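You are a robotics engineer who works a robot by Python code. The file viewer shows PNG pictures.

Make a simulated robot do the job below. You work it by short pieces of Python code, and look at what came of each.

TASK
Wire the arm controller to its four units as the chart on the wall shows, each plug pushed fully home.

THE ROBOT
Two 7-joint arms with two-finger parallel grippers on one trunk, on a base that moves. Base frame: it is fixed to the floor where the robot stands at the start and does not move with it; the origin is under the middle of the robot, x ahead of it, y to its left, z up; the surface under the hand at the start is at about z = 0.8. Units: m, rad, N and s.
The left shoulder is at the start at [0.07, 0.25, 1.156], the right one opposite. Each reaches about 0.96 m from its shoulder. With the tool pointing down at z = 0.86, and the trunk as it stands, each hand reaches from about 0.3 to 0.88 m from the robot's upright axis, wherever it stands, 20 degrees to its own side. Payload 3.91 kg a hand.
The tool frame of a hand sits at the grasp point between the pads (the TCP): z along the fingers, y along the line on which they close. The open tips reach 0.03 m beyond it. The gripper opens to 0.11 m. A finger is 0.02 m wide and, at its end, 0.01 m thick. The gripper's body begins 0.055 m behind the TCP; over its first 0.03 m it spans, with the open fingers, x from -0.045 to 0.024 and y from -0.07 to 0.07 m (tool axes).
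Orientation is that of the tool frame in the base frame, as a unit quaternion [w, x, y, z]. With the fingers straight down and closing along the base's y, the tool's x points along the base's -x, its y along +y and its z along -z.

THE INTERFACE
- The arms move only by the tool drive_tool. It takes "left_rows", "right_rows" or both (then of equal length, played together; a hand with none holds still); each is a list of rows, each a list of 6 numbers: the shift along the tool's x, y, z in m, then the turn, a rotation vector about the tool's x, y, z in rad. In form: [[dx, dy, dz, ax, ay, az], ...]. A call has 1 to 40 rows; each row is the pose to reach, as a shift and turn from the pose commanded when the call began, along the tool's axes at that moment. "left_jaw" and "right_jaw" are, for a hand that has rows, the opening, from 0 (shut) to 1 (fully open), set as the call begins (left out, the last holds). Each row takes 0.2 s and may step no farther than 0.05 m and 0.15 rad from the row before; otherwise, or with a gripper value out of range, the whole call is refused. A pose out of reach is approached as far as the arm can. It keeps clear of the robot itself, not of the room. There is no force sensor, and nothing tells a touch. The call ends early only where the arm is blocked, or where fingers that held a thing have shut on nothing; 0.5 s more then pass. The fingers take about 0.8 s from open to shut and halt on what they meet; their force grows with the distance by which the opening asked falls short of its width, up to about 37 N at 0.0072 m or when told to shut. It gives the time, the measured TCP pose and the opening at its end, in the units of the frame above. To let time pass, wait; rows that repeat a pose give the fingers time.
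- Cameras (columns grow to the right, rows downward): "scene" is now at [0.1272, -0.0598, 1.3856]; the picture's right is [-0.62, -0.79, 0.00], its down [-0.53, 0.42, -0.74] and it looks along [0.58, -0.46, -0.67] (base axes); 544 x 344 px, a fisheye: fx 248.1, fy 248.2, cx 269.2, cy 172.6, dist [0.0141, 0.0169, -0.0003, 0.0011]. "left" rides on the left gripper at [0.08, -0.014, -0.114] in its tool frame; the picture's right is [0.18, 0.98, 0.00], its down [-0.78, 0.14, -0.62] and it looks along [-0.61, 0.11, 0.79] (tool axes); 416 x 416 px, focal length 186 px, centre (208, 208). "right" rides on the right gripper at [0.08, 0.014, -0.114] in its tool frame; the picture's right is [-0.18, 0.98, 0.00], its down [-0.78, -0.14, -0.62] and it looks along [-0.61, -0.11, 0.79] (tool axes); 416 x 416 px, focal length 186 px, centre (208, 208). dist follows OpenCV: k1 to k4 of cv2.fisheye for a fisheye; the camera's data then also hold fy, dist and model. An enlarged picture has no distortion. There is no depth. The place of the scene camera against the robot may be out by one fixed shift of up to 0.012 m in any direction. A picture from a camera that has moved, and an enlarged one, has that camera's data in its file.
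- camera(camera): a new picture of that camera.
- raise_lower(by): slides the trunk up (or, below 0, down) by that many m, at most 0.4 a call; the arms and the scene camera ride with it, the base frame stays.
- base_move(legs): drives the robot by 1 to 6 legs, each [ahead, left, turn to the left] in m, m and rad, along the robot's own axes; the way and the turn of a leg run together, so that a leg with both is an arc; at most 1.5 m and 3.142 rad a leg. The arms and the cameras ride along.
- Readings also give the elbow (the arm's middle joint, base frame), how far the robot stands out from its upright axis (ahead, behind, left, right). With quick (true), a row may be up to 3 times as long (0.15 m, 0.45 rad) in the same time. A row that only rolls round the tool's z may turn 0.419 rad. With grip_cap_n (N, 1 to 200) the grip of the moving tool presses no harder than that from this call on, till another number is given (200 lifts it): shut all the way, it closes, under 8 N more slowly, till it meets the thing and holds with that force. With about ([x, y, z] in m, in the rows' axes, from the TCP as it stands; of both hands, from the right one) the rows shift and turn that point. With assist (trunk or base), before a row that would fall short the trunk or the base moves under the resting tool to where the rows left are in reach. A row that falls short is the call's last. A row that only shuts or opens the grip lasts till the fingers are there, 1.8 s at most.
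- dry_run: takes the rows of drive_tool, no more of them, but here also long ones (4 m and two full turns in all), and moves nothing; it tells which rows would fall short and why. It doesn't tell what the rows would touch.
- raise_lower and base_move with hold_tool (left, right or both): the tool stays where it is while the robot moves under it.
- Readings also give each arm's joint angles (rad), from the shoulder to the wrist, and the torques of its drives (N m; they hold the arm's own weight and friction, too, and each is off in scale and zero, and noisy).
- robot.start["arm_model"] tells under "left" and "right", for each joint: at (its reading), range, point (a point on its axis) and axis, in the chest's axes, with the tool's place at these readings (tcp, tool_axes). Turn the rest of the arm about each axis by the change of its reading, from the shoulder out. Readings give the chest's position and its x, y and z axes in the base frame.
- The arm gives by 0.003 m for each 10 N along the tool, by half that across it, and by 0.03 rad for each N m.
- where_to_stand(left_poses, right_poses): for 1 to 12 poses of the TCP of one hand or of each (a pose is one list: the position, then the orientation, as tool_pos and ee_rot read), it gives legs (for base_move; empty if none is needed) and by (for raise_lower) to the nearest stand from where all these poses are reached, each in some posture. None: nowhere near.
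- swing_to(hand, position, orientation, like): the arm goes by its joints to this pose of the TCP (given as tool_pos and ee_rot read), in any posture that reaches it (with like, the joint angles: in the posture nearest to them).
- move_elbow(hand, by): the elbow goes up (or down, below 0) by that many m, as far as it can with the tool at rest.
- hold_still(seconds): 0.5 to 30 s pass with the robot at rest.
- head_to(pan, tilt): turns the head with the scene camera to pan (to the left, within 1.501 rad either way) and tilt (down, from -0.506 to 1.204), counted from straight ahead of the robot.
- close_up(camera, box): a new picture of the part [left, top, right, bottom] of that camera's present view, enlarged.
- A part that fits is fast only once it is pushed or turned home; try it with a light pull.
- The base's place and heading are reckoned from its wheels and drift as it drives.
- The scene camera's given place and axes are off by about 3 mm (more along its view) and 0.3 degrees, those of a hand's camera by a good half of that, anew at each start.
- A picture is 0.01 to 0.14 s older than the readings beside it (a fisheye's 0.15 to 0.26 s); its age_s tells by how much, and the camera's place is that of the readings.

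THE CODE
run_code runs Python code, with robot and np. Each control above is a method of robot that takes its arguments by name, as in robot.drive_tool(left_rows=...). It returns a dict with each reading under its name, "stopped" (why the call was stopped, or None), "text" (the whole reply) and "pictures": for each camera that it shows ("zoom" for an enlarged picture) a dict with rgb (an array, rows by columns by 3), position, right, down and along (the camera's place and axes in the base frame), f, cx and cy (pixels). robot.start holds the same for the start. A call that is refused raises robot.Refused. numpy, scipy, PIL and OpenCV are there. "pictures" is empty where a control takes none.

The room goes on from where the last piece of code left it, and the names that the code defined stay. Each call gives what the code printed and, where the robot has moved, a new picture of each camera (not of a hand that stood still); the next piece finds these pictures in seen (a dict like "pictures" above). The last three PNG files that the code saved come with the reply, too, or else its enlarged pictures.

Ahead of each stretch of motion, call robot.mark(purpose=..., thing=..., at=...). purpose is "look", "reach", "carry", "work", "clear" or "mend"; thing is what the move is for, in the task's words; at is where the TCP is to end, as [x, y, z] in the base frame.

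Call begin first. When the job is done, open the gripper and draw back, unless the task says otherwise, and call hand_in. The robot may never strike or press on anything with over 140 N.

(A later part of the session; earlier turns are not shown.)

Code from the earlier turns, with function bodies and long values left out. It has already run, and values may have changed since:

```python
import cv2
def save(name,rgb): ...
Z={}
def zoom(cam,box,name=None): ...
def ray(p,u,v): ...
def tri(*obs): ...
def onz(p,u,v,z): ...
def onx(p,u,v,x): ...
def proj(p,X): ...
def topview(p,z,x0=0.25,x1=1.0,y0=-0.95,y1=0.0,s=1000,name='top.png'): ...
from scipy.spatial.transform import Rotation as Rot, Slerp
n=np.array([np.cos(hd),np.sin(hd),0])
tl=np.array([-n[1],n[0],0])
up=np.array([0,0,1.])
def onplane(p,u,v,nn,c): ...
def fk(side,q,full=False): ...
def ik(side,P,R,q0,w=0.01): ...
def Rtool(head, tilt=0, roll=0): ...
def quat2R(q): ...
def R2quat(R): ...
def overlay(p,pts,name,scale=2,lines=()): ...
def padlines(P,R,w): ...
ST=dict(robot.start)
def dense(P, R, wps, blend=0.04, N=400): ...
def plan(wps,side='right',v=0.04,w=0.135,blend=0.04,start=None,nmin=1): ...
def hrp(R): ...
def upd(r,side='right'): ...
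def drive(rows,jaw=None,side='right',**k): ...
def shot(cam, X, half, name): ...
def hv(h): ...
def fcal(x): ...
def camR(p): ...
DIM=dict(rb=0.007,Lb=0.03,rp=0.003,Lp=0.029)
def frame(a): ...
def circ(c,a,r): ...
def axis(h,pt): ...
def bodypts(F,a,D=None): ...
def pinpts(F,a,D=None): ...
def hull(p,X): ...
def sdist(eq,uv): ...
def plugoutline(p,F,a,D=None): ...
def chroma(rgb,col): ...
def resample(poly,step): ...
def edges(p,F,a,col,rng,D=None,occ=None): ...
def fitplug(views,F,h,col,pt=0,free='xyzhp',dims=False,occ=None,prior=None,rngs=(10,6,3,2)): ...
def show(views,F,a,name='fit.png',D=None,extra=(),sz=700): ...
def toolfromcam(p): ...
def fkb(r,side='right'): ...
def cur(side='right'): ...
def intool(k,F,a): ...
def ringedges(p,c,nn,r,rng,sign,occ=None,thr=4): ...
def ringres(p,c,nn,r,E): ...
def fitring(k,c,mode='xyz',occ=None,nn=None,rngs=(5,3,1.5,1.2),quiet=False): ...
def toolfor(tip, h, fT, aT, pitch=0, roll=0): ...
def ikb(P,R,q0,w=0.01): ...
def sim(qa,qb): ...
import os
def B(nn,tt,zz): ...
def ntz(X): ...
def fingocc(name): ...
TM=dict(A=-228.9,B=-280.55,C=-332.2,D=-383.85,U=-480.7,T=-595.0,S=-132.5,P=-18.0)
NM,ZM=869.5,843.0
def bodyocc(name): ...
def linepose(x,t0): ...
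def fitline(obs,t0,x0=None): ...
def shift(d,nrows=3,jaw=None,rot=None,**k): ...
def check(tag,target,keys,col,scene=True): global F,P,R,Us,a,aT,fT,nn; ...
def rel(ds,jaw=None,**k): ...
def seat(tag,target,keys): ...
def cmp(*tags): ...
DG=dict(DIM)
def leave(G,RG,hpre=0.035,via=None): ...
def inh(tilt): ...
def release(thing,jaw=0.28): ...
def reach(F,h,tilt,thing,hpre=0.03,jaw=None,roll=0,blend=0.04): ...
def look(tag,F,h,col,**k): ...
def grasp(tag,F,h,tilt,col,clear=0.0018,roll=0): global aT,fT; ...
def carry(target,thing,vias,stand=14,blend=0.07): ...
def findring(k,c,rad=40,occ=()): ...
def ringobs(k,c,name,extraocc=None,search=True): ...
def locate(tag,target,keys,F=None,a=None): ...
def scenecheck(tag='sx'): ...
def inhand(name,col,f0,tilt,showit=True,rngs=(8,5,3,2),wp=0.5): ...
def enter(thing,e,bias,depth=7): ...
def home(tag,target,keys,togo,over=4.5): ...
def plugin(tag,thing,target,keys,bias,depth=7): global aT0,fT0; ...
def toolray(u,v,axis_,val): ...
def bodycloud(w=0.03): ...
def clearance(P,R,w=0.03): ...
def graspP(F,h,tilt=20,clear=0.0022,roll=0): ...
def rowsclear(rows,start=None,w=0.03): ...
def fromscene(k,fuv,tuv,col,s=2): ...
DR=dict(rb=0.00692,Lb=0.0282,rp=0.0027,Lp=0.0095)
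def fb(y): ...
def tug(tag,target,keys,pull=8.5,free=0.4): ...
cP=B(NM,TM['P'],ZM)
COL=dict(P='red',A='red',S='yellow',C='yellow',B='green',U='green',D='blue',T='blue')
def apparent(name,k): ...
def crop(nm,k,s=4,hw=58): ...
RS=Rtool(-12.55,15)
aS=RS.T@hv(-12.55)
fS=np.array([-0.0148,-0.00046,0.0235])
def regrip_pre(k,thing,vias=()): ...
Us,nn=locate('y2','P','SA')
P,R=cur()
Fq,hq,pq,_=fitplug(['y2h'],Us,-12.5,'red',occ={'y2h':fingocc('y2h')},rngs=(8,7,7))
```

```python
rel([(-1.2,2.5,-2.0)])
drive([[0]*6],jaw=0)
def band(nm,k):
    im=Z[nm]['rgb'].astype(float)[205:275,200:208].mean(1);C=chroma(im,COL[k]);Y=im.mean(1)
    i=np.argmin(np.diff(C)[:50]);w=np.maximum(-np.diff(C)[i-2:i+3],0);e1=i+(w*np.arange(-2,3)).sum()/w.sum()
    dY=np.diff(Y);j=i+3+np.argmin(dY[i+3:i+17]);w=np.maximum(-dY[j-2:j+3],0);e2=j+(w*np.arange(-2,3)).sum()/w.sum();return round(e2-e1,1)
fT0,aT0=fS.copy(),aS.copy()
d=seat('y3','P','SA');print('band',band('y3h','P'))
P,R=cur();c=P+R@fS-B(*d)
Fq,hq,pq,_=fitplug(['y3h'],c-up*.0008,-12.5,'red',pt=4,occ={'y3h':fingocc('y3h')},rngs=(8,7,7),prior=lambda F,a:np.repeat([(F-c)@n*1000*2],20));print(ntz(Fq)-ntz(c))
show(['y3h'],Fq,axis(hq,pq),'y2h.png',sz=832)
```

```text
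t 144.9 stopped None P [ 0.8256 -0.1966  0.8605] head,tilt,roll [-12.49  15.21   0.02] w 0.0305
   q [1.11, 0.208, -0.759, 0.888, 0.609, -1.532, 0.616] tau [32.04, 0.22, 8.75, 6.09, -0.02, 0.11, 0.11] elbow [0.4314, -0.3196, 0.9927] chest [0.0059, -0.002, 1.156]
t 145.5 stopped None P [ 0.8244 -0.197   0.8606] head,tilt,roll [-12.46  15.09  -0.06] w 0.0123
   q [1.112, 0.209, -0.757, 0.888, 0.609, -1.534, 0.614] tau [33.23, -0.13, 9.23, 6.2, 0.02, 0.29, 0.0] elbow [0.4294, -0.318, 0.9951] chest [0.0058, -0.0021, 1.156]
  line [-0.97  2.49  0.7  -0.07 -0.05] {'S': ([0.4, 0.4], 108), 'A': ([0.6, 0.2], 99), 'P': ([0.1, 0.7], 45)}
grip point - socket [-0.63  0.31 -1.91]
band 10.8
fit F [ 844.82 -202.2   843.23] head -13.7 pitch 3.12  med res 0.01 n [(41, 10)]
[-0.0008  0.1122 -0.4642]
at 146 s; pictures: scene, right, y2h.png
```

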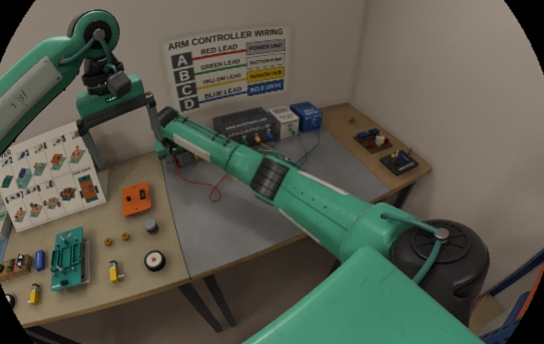

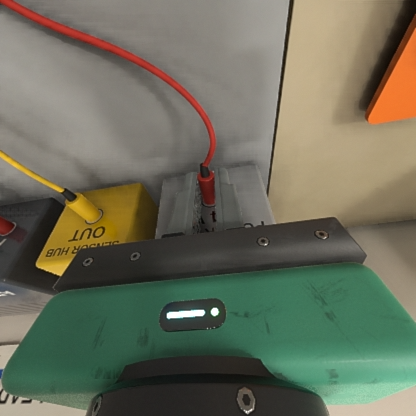

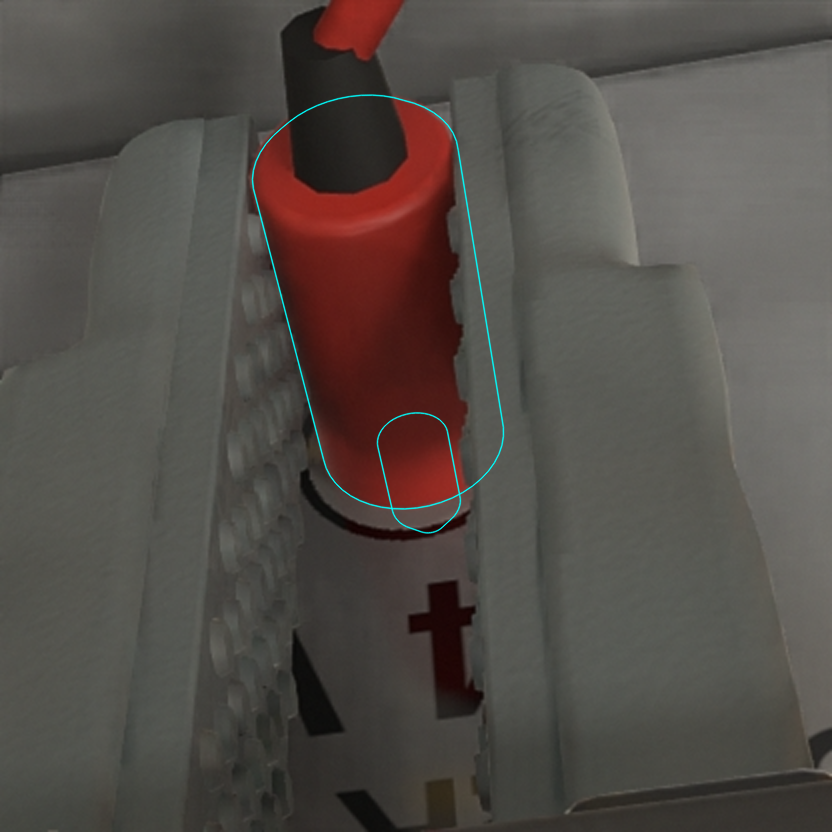

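```python
def about(C,steps):
    # steps: (dn,dt,dz in mm, pin-down rotation in deg) of the point C
    P,R=cur();rows=[]
    for dn_,dt_,dz_,dg in steps:
        rot=tl*np.radians(dg);Pn=C+B(dn_,dt_,dz_)+Rot.from_rotvec(rot).as_matrix()@(P-C)
        rows.append([*(R.T@(Pn-P)).tolist(),*(R.T@rot).tolist()])
    return drive(rows)
about(Fq,[(0,0,.5,1.8),(0.5,0,.9,3.4),(2.5,0,.9,3.2),(5,0,.9,2.9)])
d=seat('y4','P','SA');print('band',band('y4h','P'));cmp('y3','y4')
```

```text
t 146.6 stopped None P [ 0.8269 -0.1977  0.8625] head,tilt,roll [-12.22  11.36  -0.05] w 0.0123
   q [1.15, 0.176, -0.749, 0.785, 0.641, -1.555, 0.565] tau [38.09, 1.12, 9.76, 6.8, -0.84, 2.83, 0.01] elbow [0.4363, -0.3081, 1.0084] chest [0.0023, -0.0006, 1.1559]
  line [ 0.36  2.24  0.61 -0.14 -0.16] {'S': ([0.3, 0.2], 113), 'A': ([0.4, 0.1], 96)}
grip point - socket [-0.69  0.5  -1.26]
band 5.4
at 147 s; pictures: scene, right, cmp.png
```

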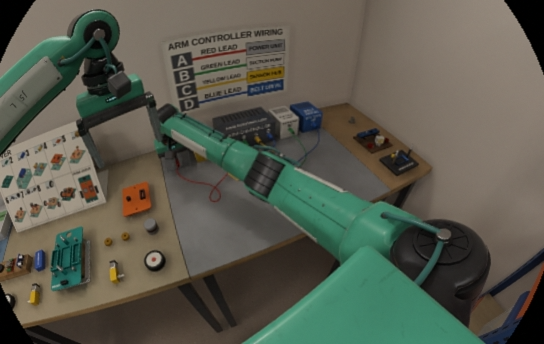

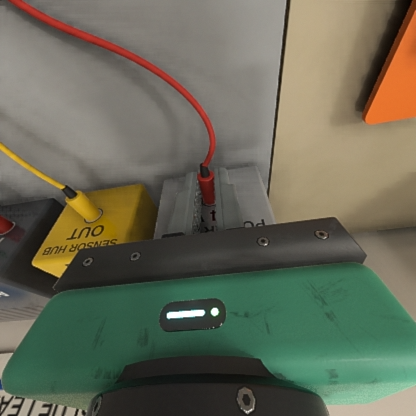

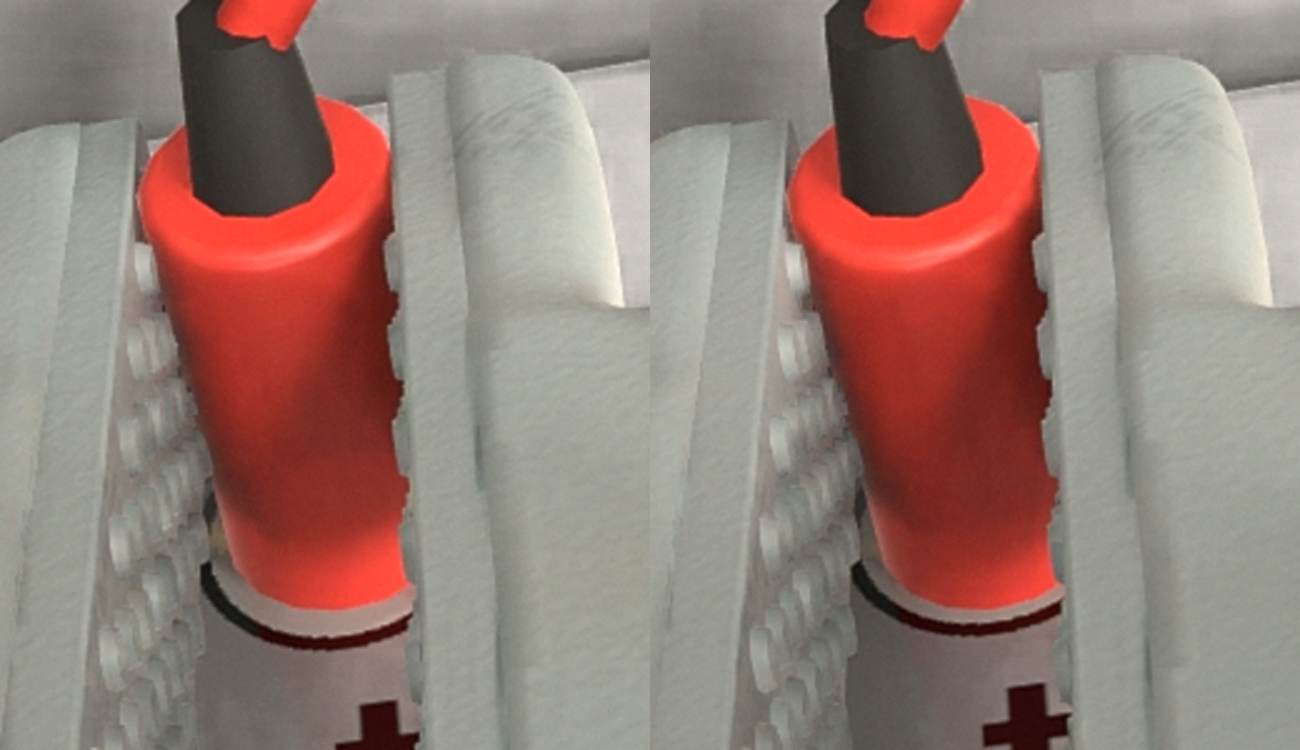

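```python
about(Fq,[(2.5,0,0,-.3),(5,0,0,-.6)])
d=seat('y5','P','SA');print('band',band('y5h','P'))
push=(ST['right_joint torques'][5]-0.25)/0.21;print(push)
about(Fq,[(-5,0,0,.6),(-9,0,0,1.1),(-11.5,0,0,1.3)])
d=seat('y6','P','SA');print('band',band('y6h','P'));cmp('y4','y5','y6')
```

```text
t 147.4 stopped None P [ 0.8265 -0.1975  0.8623] head,tilt,roll [-12.23  11.31  -0.31] w 0.0123
   q [1.157, 0.169, -0.75, 0.766, 0.635, -1.55, 0.562] tau [43.05, 2.35, 10.35, 7.35, -2.28, 5.96, -0.03] elbow [0.4371, -0.3028, 1.0103] chest [0.0013, -0.0002, 1.1551]
  line [-0.46  2.53  0.67 -0.02 -0.05] {'S': ([0.3, 0.2], 111), 'A': ([0.4, 0.2], 96), 'P': ([0.4, 0.6], 40)}
grip point - socket [-0.29  0.19 -1.56]
band 5.5
27.19047619047619
t 148.2 stopped None P [ 0.8265 -0.1983  0.861 ] head,tilt,roll [-12.56  11.84  -0.37] w 0.0123
   q [1.141, 0.185, -0.747, 0.817, 0.628, -1.566, 0.583] tau [30.73, -2.62, 7.98, 7.14, 0.93, -0.36, 0.09] elbow [0.4352, -0.3113, 1.0062] chest [0.0063, -0.0015, 1.156]
  line [-0.16  1.77 -0.29 -0.15 -0.12] {'S': ([0.4, 0.3], 112), 'A': ([0.5, 0.2], 103), 'P': ([0.0, 0.4], 43)}
grip point - socket [-0.22  0.11 -1.67]
band 5.5
at 148 s; pictures: scene, cmp.png
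```

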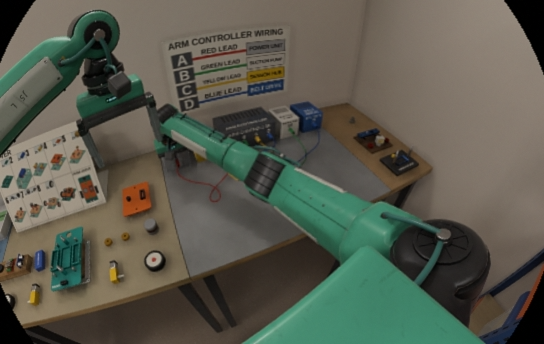

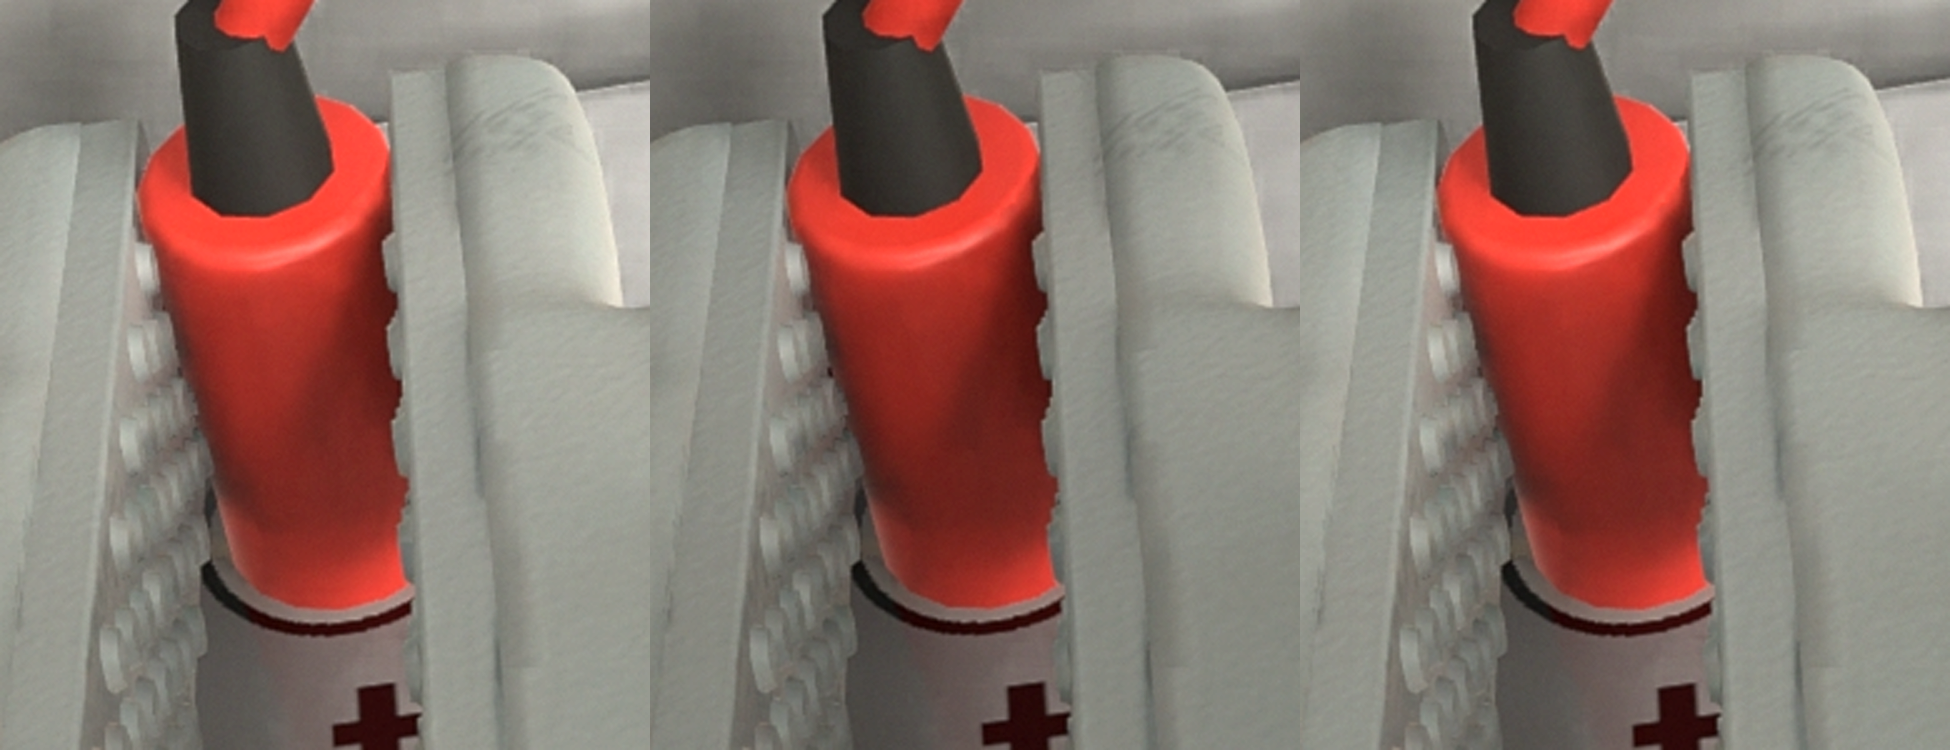

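```python
release('red plug in the power unit',jaw=0.28)
def verify(nm,k):
    shot('right',B(NM-8,TM[k]+1,ZM),32,nm);occ=fingocc(nm)
    c=findring(nm,B(NM+.5,TM[k],ZM),28,occ)
    fitplug([nm],c,-12.5,COL[k],occ={nm:occ},rngs=(8,7,7),prior=lambda F,a:np.repeat([(F-c)@n*1000*2],20));print(k,apparent(nm,k))
    save(nm+'.png',np.clip(overlay(nm,[],None)*1.4,0,255))
verify('vP4','P')
```

```text
t 150.0 stopped None P [ 0.8047 -0.1902  0.9076] head,tilt,roll [-12.53  11.27  -0.11] w 0.0306
   q [1.145, 0.232, -0.747, 0.983, 0.668, -1.691, 0.648] tau [32.66, -0.11, 9.74, 6.47, 0.17, -0.03, 0.17] elbow [0.4315, -0.3279, 1.0083] chest [0.006, -0.0011, 1.1563]
fit F [ 846.55 -201.12  843.98] head -12.97 pitch 0.08  med res 0.01 n [(201, 7)]
P (array([0.1604, 0.0121]), array([-0.1138, -1.1137]), np.float64(8.086969233036585))
at 150 s; pictures: scene, right, vP4.png
```

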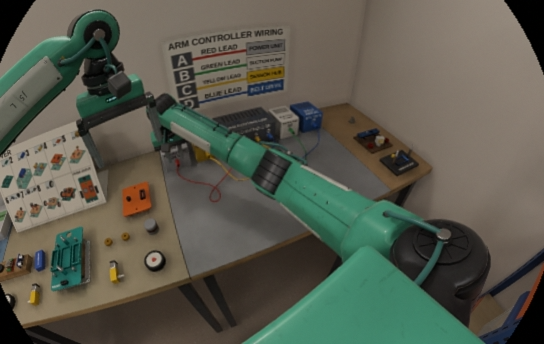

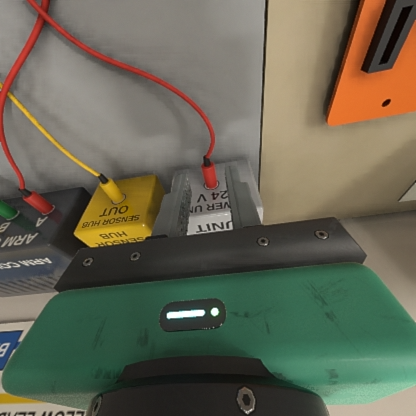

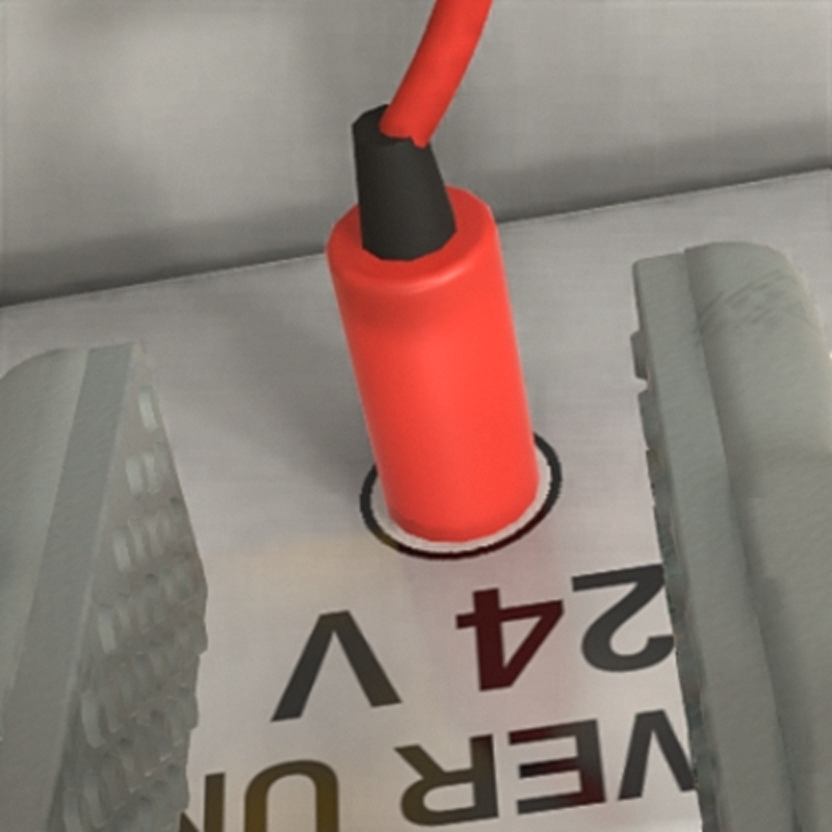

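```python
DIM.update(DG)
regrip_pre('B','green plug: press fully home in socket B',[(B(820,-255,920),Rtool(-12.5,14))])
Us,nn=locate('y7','B','SACD');print(apparent('y7B','B'))
drive(plan([(Us-n*.001-up*.0002-RS@fS,RS)],v=0.015))
Us,nn=locate('y8','B','SACD');P,R=cur();d=ntz(P+R@fS)-ntz(Us);print('grip point - socket',d)
verify('vB1','B')
```

```text
clearance 2.9
[np.float64(27.4), np.float64(28.1), np.float64(29.0), np.float64(30.0), np.float64(30.9), np.float64(31.8), np.float64(29.9), np.float64(19.2), np.float64(12.1)]
t 152.3 stopped None P [ 0.7623 -0.4558  0.8872] head,tilt,roll [-12.54  15.36   0.15] w 0.0306
   q [0.981, 0.654, -0.597, 1.134, 0.789, -1.58, 0.358] tau [27.47, 7.99, 9.71, 5.75, 0.01, 0.19, 0.12] elbow [0.3482, -0.485, 0.9915] chest [0.0052, -0.0015, 1.1562]
  line [ 1.36  0.71  0.73 -0.1  -0.03] {'S': ([0.2, -0.1], 105), 'A': ([0.5, -0.3], 81), 'C': ([0.3, -0.2], 38), 'B': ([-0.3, -0.1], 102), 'D': ([-0.0, 0.1], 101)}
(array([ 0.1398, -0.9089]), array([-0.0922, -0.9765]), np.float64(7.978691287244445))
t 153.7 stopped None P [ 0.768  -0.4562  0.862 ] head,tilt,roll [-12.58  14.87  -0.32] w 0.0306
   q [0.974, 0.627, -0.611, 1.073, 0.77, -1.534, 0.339] tau [27.81, 7.94, 10.33, 5.39, 0.11, 0.12, 0.1] elbow [0.3515, -0.4756, 0.9843] chest [0.0053, -0.0016, 1.1562]
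  line [ 0.02 -1.18  0.68 -0.14 -0.07] {'S': ([0.0, 0.2], 152), 'A': ([0.2, 0.1], 113), 'C': ([-0.1, 0.3], 61), 'B': ([-0.2, 0.3], 124), 'D': ([0.2, 0.4], 113)}
grip point - socket [-1.1128  0.4192 -0.6047]
fit F [ 788.97 -461.92  842.84] head -12.88 pitch -0.19  med res 0.25 n [(248, 10)]
B (array([ 0.1315, -0.6731]), array([-0.1253, -0.8458]), np.float64(8.045622017855697))
at 154 s; pictures: scene, right, vB1.png
```

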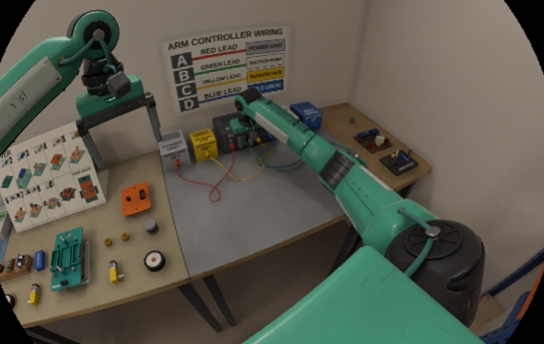

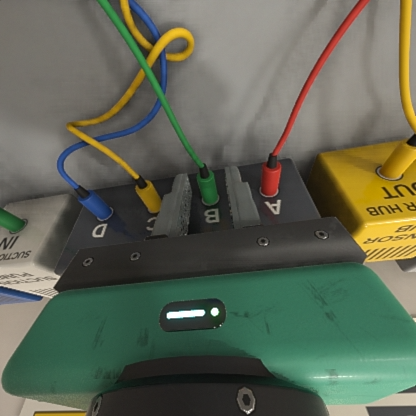

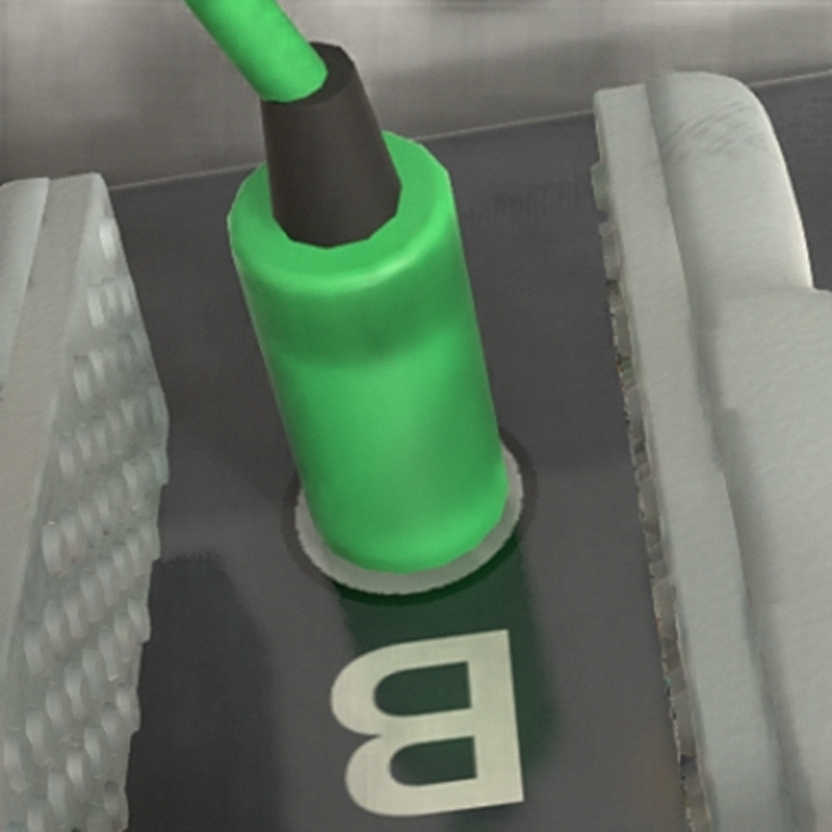

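```python
drive([[0]*6],jaw=0)
P,R=cur();Fq=P+R@fS
seat('y9','B','SACD');print('band',band('y9h','B'))
about(Fq,[(2.5,-.3,0,-.2),(5.5,-.3,0,-.6),(8,-.3,0,-.9),(9.5,-.3,0,-1.1)])
seat('y10','B','SACD');print('band',band('y10h','B'),'push',(ST['right_joint torques'][5]-0.2)/0.21);cmp('y9','y10')
```

```text
t 154.6 stopped None P [ 0.7675 -0.4561  0.8624] head,tilt,roll [-12.6   14.81  -0.31] w 0.0125
   q [0.974, 0.627, -0.609, 1.075, 0.77, -1.536, 0.34] tau [28.74, 6.59, 10.39, 6.32, 0.13, 0.15, 0.12] elbow [0.3515, -0.4756, 0.9843] chest [0.0053, -0.0016, 1.1562]
  line [ 0.07 -1.17  0.49 -0.16 -0.09] {'S': ([0.1, 0.1], 150), 'A': ([0.1, 0.1], 112), 'C': ([-0.0, 0.3], 116), 'D': ([0.3, 0.4], 113)}
grip point - socket [-1.7   0.4  -0.06]
band 10.0
t 155.7 stopped None P [ 0.7693 -0.4559  0.8626] head,tilt,roll [-12.61  14.75  -0.11] w 0.0124
   q [0.984, 0.614, -0.613, 1.044, 0.766, -1.529, 0.328] tau [37.03, 4.83, 12.69, 7.46, -1.23, 5.89, 0.13] elbow [0.3557, -0.4689, 0.9872] chest [0.0009, -0.0008, 1.1564]
  line [ 0.57 -0.28  0.68 -0.15  0.13] {'S': ([0.1, -0.0], 147), 'A': ([0.1, -0.0], 101), 'C': ([-0.1, 0.2], 117), 'D': ([0.3, 0.2], 113)}
grip point - socket [-0.52  0.16 -0.02]
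band 5.1 push 27.095238095238095
at 156 s; pictures: scene, right, cmp.png
```

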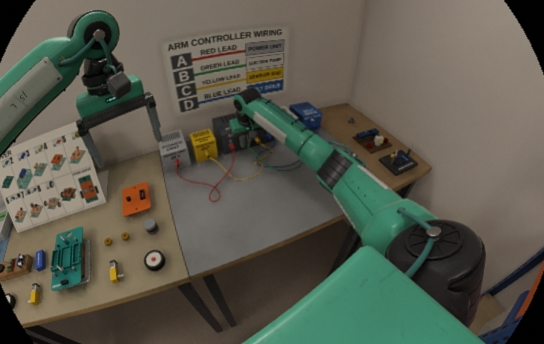

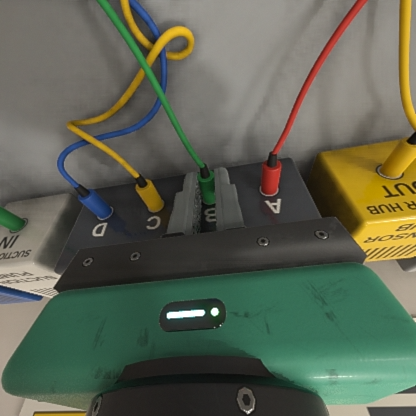

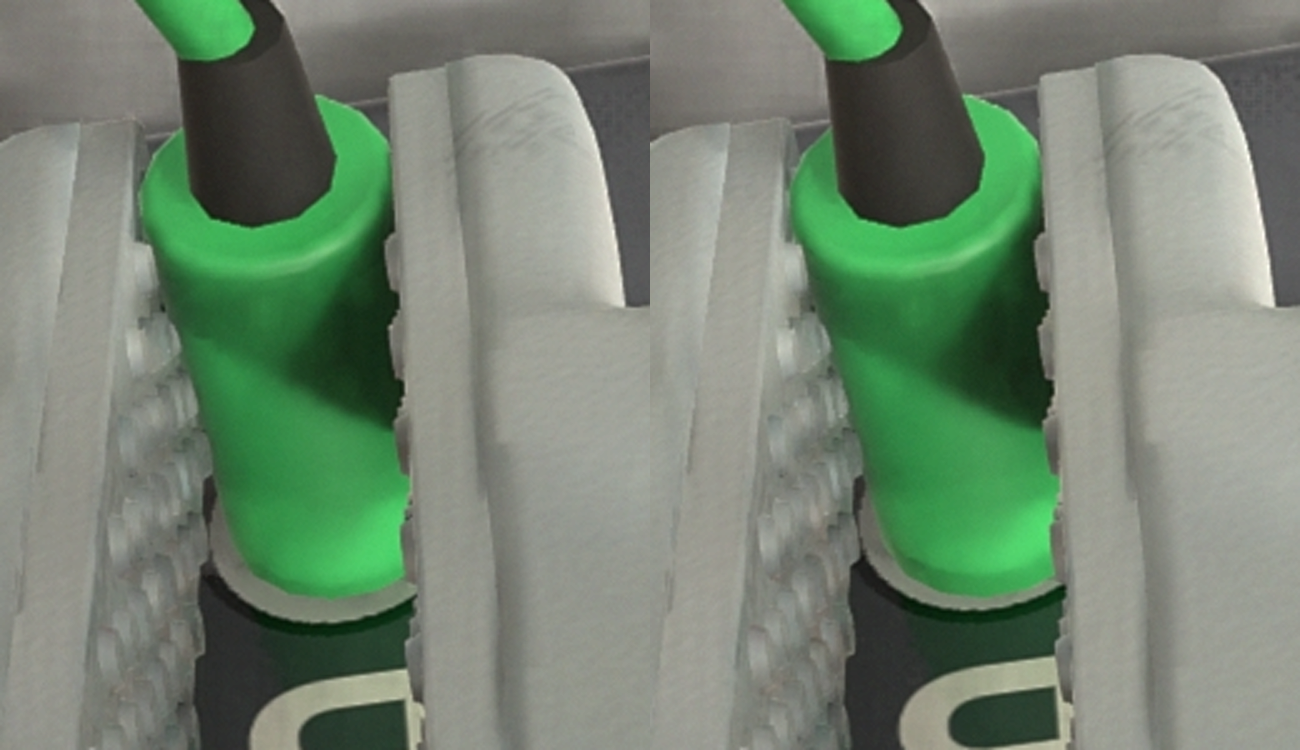

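```python
about(Fq,[(-4.5,0,0,.5),(-8,0,0,1.0),(-9.8,0,0,1.2)])
seat('y11','B','SACD');print('band',band('y11h','B'),'push',(ST['right_joint torques'][5]-0.2)/0.21)
Pend=np.array([0.52,-0.62,1.04])
robot.mark(purpose='clear',thing='green plug in socket B',at=Pend.tolist())
drive([[0]*6],jaw=0.27)
verify('vB2','B')
```

```text
t 156.6 stopped None P [ 0.7693 -0.456   0.8626] head,tilt,roll [-12.46  14.62  -0.27] w 0.0124
   q [0.976, 0.625, -0.609, 1.068, 0.768, -1.539, 0.335] tau [28.82, 4.02, 10.49, 6.73, 0.62, 0.59, -0.09] elbow [0.3543, -0.4747, 0.9862] chest [0.007, -0.0012, 1.1556]
  line [ 0.63 -0.3   0.7  -0.03 -0.09] {'S': ([-0.0, 0.1], 148), 'A': ([0.0, -0.0], 101), 'C': ([-0.2, 0.1], 114), 'D': ([0.2, 0.2], 115)}
grip point - socket [-0.59  0.15 -0.1 ]
band 5.5 push 1.857142857142857
t 157.4 stopped None P [ 0.7689 -0.4541  0.8613] head,tilt,roll [-12.5   14.74   0.13] w 0.0294
   q [0.972, 0.625, -0.604, 1.072, 0.773, -1.536, 0.337] tau [27.97, 7.99, 10.75, 5.55, 0.17, 0.15, -0.01] elbow [0.3548, -0.4758, 0.985] chest [0.0067, -0.0007, 1.1556]
fit F [ 789.87 -460.8   842.26] head -13.11 pitch -1.63  med res 0.25 n [(245, 11)]
B (array([0.2082, 0.0781]), array([-0.1274, -0.853 ]), np.float64(8.00566776721085))
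at 157 s; pictures: scene, right, vB2.png
```

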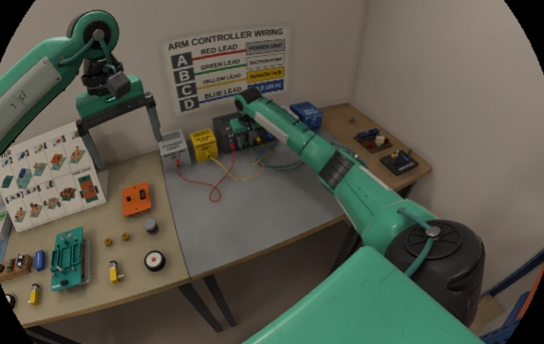

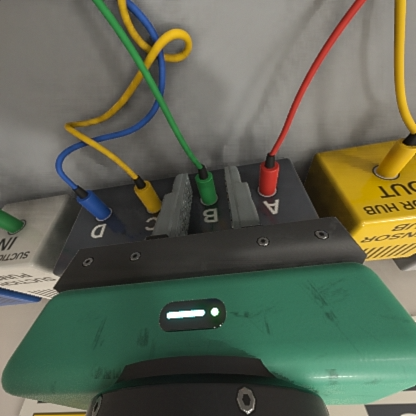

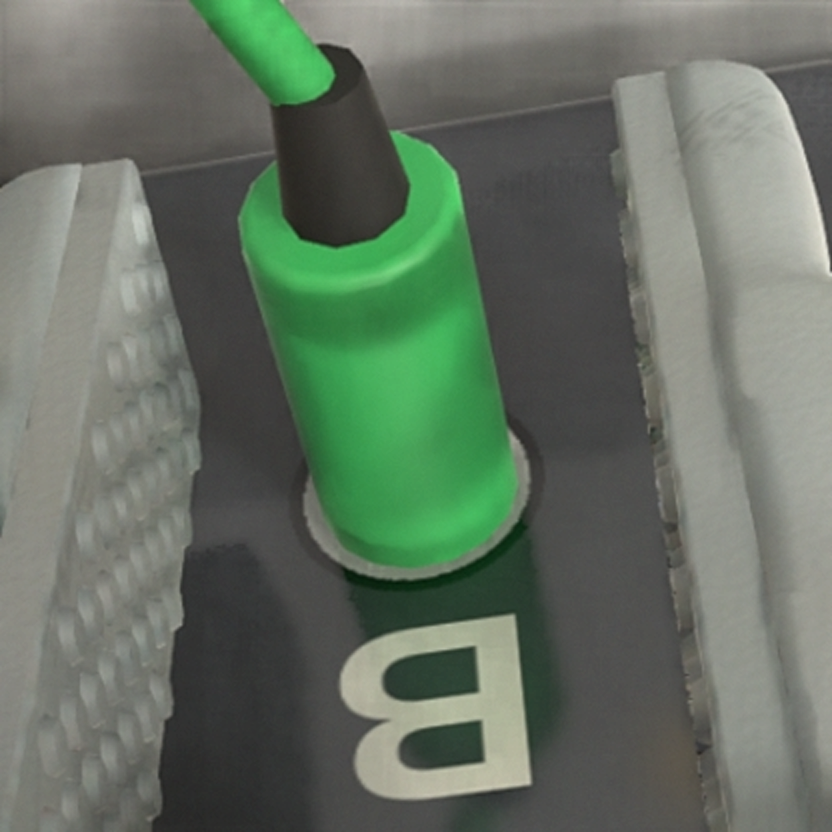

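```python
P,R=cur();Pend=B(720,-545,985)
robot.mark(purpose='clear',thing='wired arm controller',at=Pend.tolist())
drive(plan([(P-R[:,2]*0.045-n*0.008,R)],v=0.03))
drive(plan([(Pend,Rtool(-12.5,20))]),jaw=1)
ims=[]
for k in 'PSABCDUT':
    nm='fin'+k;shot('right',B(NM,TM[k],ZM),35,nm);os.remove(nm+'.png')
    try: print(k,apparent(nm,k))
    except Exception as ex: print(k,'not in view')
save('all.png',np.clip(np.hstack([crop('fin'+k,k,hw=45) for k in 'TUCB'])*1.5,0,255))
shot('scene',B(820,-290,840),85,'final');overlay('final',[],'final.png')
```

```text
t 158.3 stopped None P [ 0.7488 -0.4503  0.9068] head,tilt,roll [-12.47  14.8    0.15] w 0.0294
   q [0.974, 0.672, -0.576, 1.21, 0.798, -1.642, 0.386] tau [28.31, 7.01, 10.89, 5.52, 0.12, 0.08, -0.02] elbow [0.3424, -0.4888, 0.99] chest [0.0065, -0.0008, 1.1556]
t 160.9 stopped None P [ 0.5865 -0.6865  0.9852] head,tilt,roll [-12.18  20.1   -0.08] w 0.1098
   q [0.63, 1.222, -0.255, 1.401, 1.157, -1.55, 0.126] tau [17.73, 19.11, 12.43, 2.86, 0.09, 0.19, 0.17] elbow [0.1673, -0.6238, 1.0515] chest [0.0036, -0.0029, 1.1557]
P None
S None
A (array([ 0.1864, -0.1334]), array([ 1.1364, -0.8403]), np.float64(8.018993130495963))
B (array([ 0.4528, -0.0126]), array([ 0.9403, -0.8404]), np.float64(8.060020139197873))
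C (array([ 0.4722, -0.2324]), array([ 0.7446, -0.8404]), np.float64(8.062983217018612))
D (array([ 0.2515, -0.1688]), array([ 0.5487, -0.8403]), np.float64(8.05605533368747))
U (array([ 0.1464, -0.0923]), array([ 0.1833, -0.8404]), np.float64(8.095773437237668))
T (array([ 0.1136, -0.2952]), array([-0.2505, -0.8403]), np.float64(8.082833621881884))
at 161 s; pictures: scene, right, all.png, final.png
```

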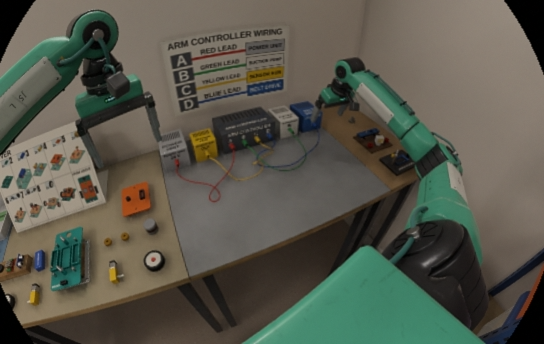

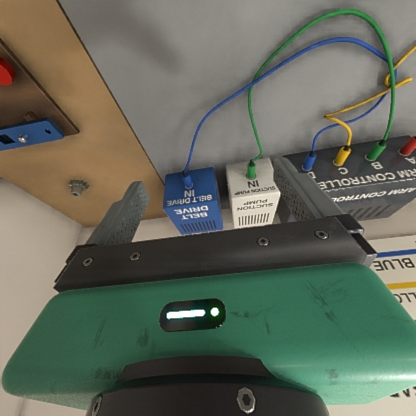

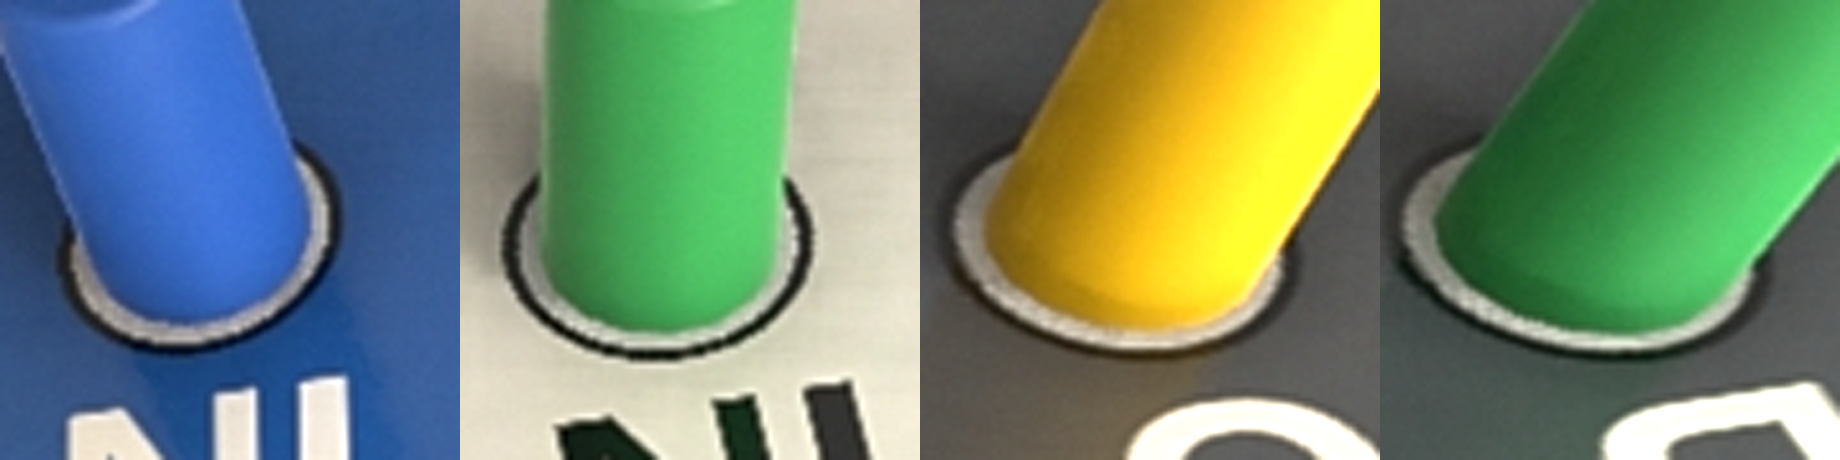

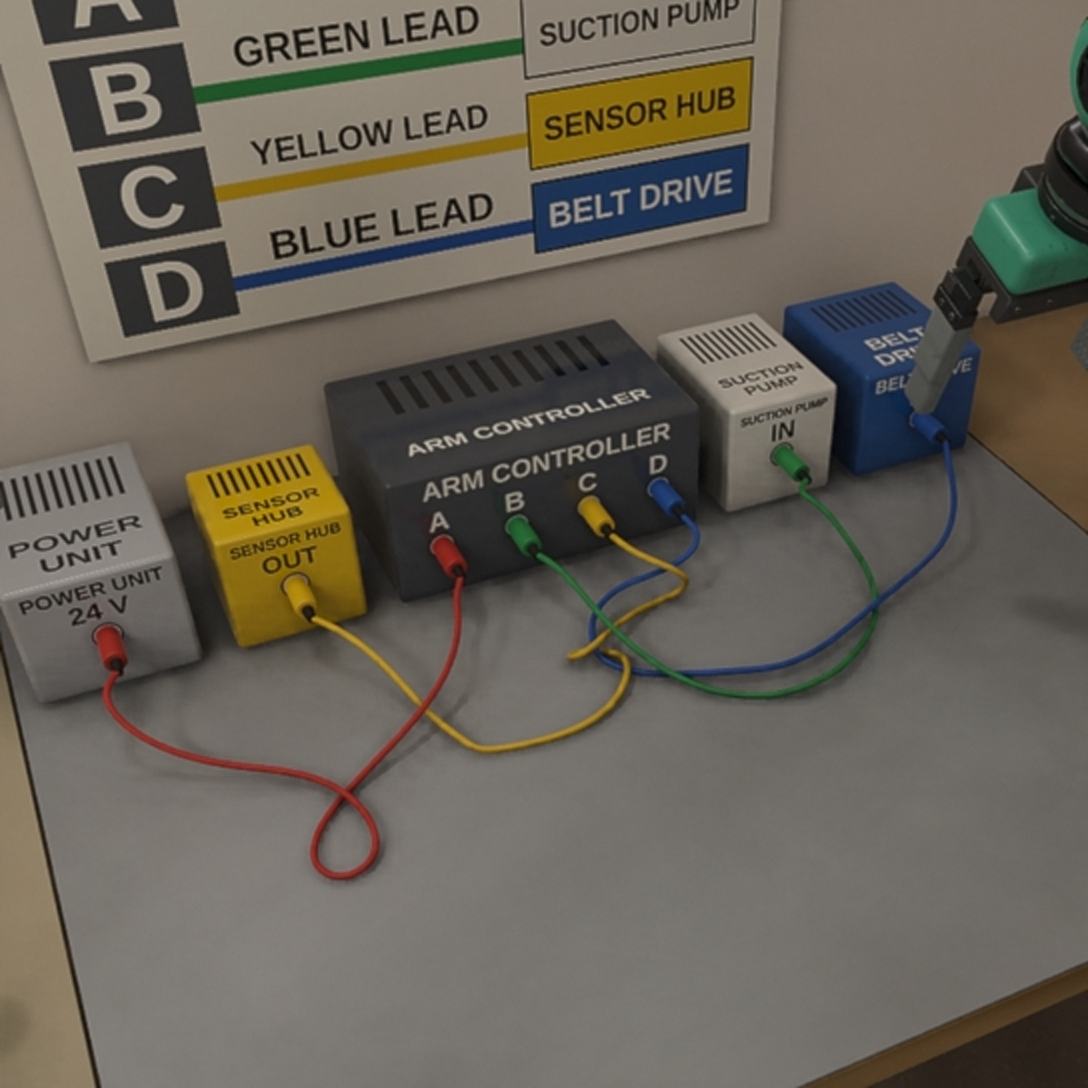

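```python
shot('left',cP,20,'vP5');shot('scene',B(NM,-75,ZM),16,'sPS')
for k in('vP5','sPS'): os.remove(k+'.png')
save('two.png',np.clip(np.hstack([cv2.resize(Z[k]['rgb'],(620,620),interpolation=cv2.INTER_CUBIC) for k in('vP3','vP5','sPS')])*1.3,0,255))
print('S',apparent('y11S','S'),'A',apparent('y11A','A'))
```

```text
S (array([ 0.2334, -0.0108]), array([ 1.0427, -0.8621]), np.float64(8.008580067663292)) A (array([ 0.0579, -0.1455]), array([ 0.2855, -0.8608]), np.float64(7.936079759205075))
at 161 s; pictures: two.png
```

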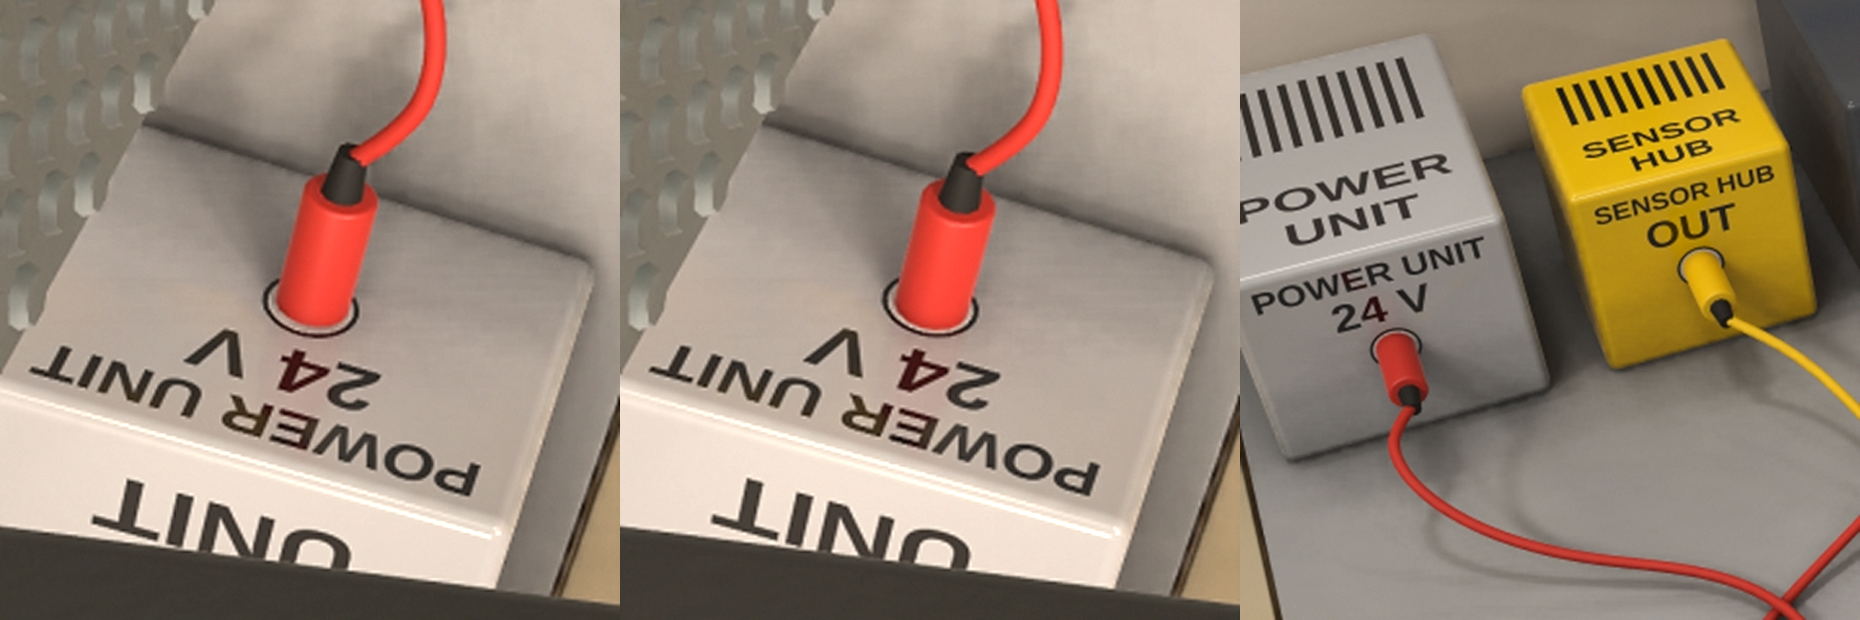

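Request:
hand_in()

```text
Handed in.
```

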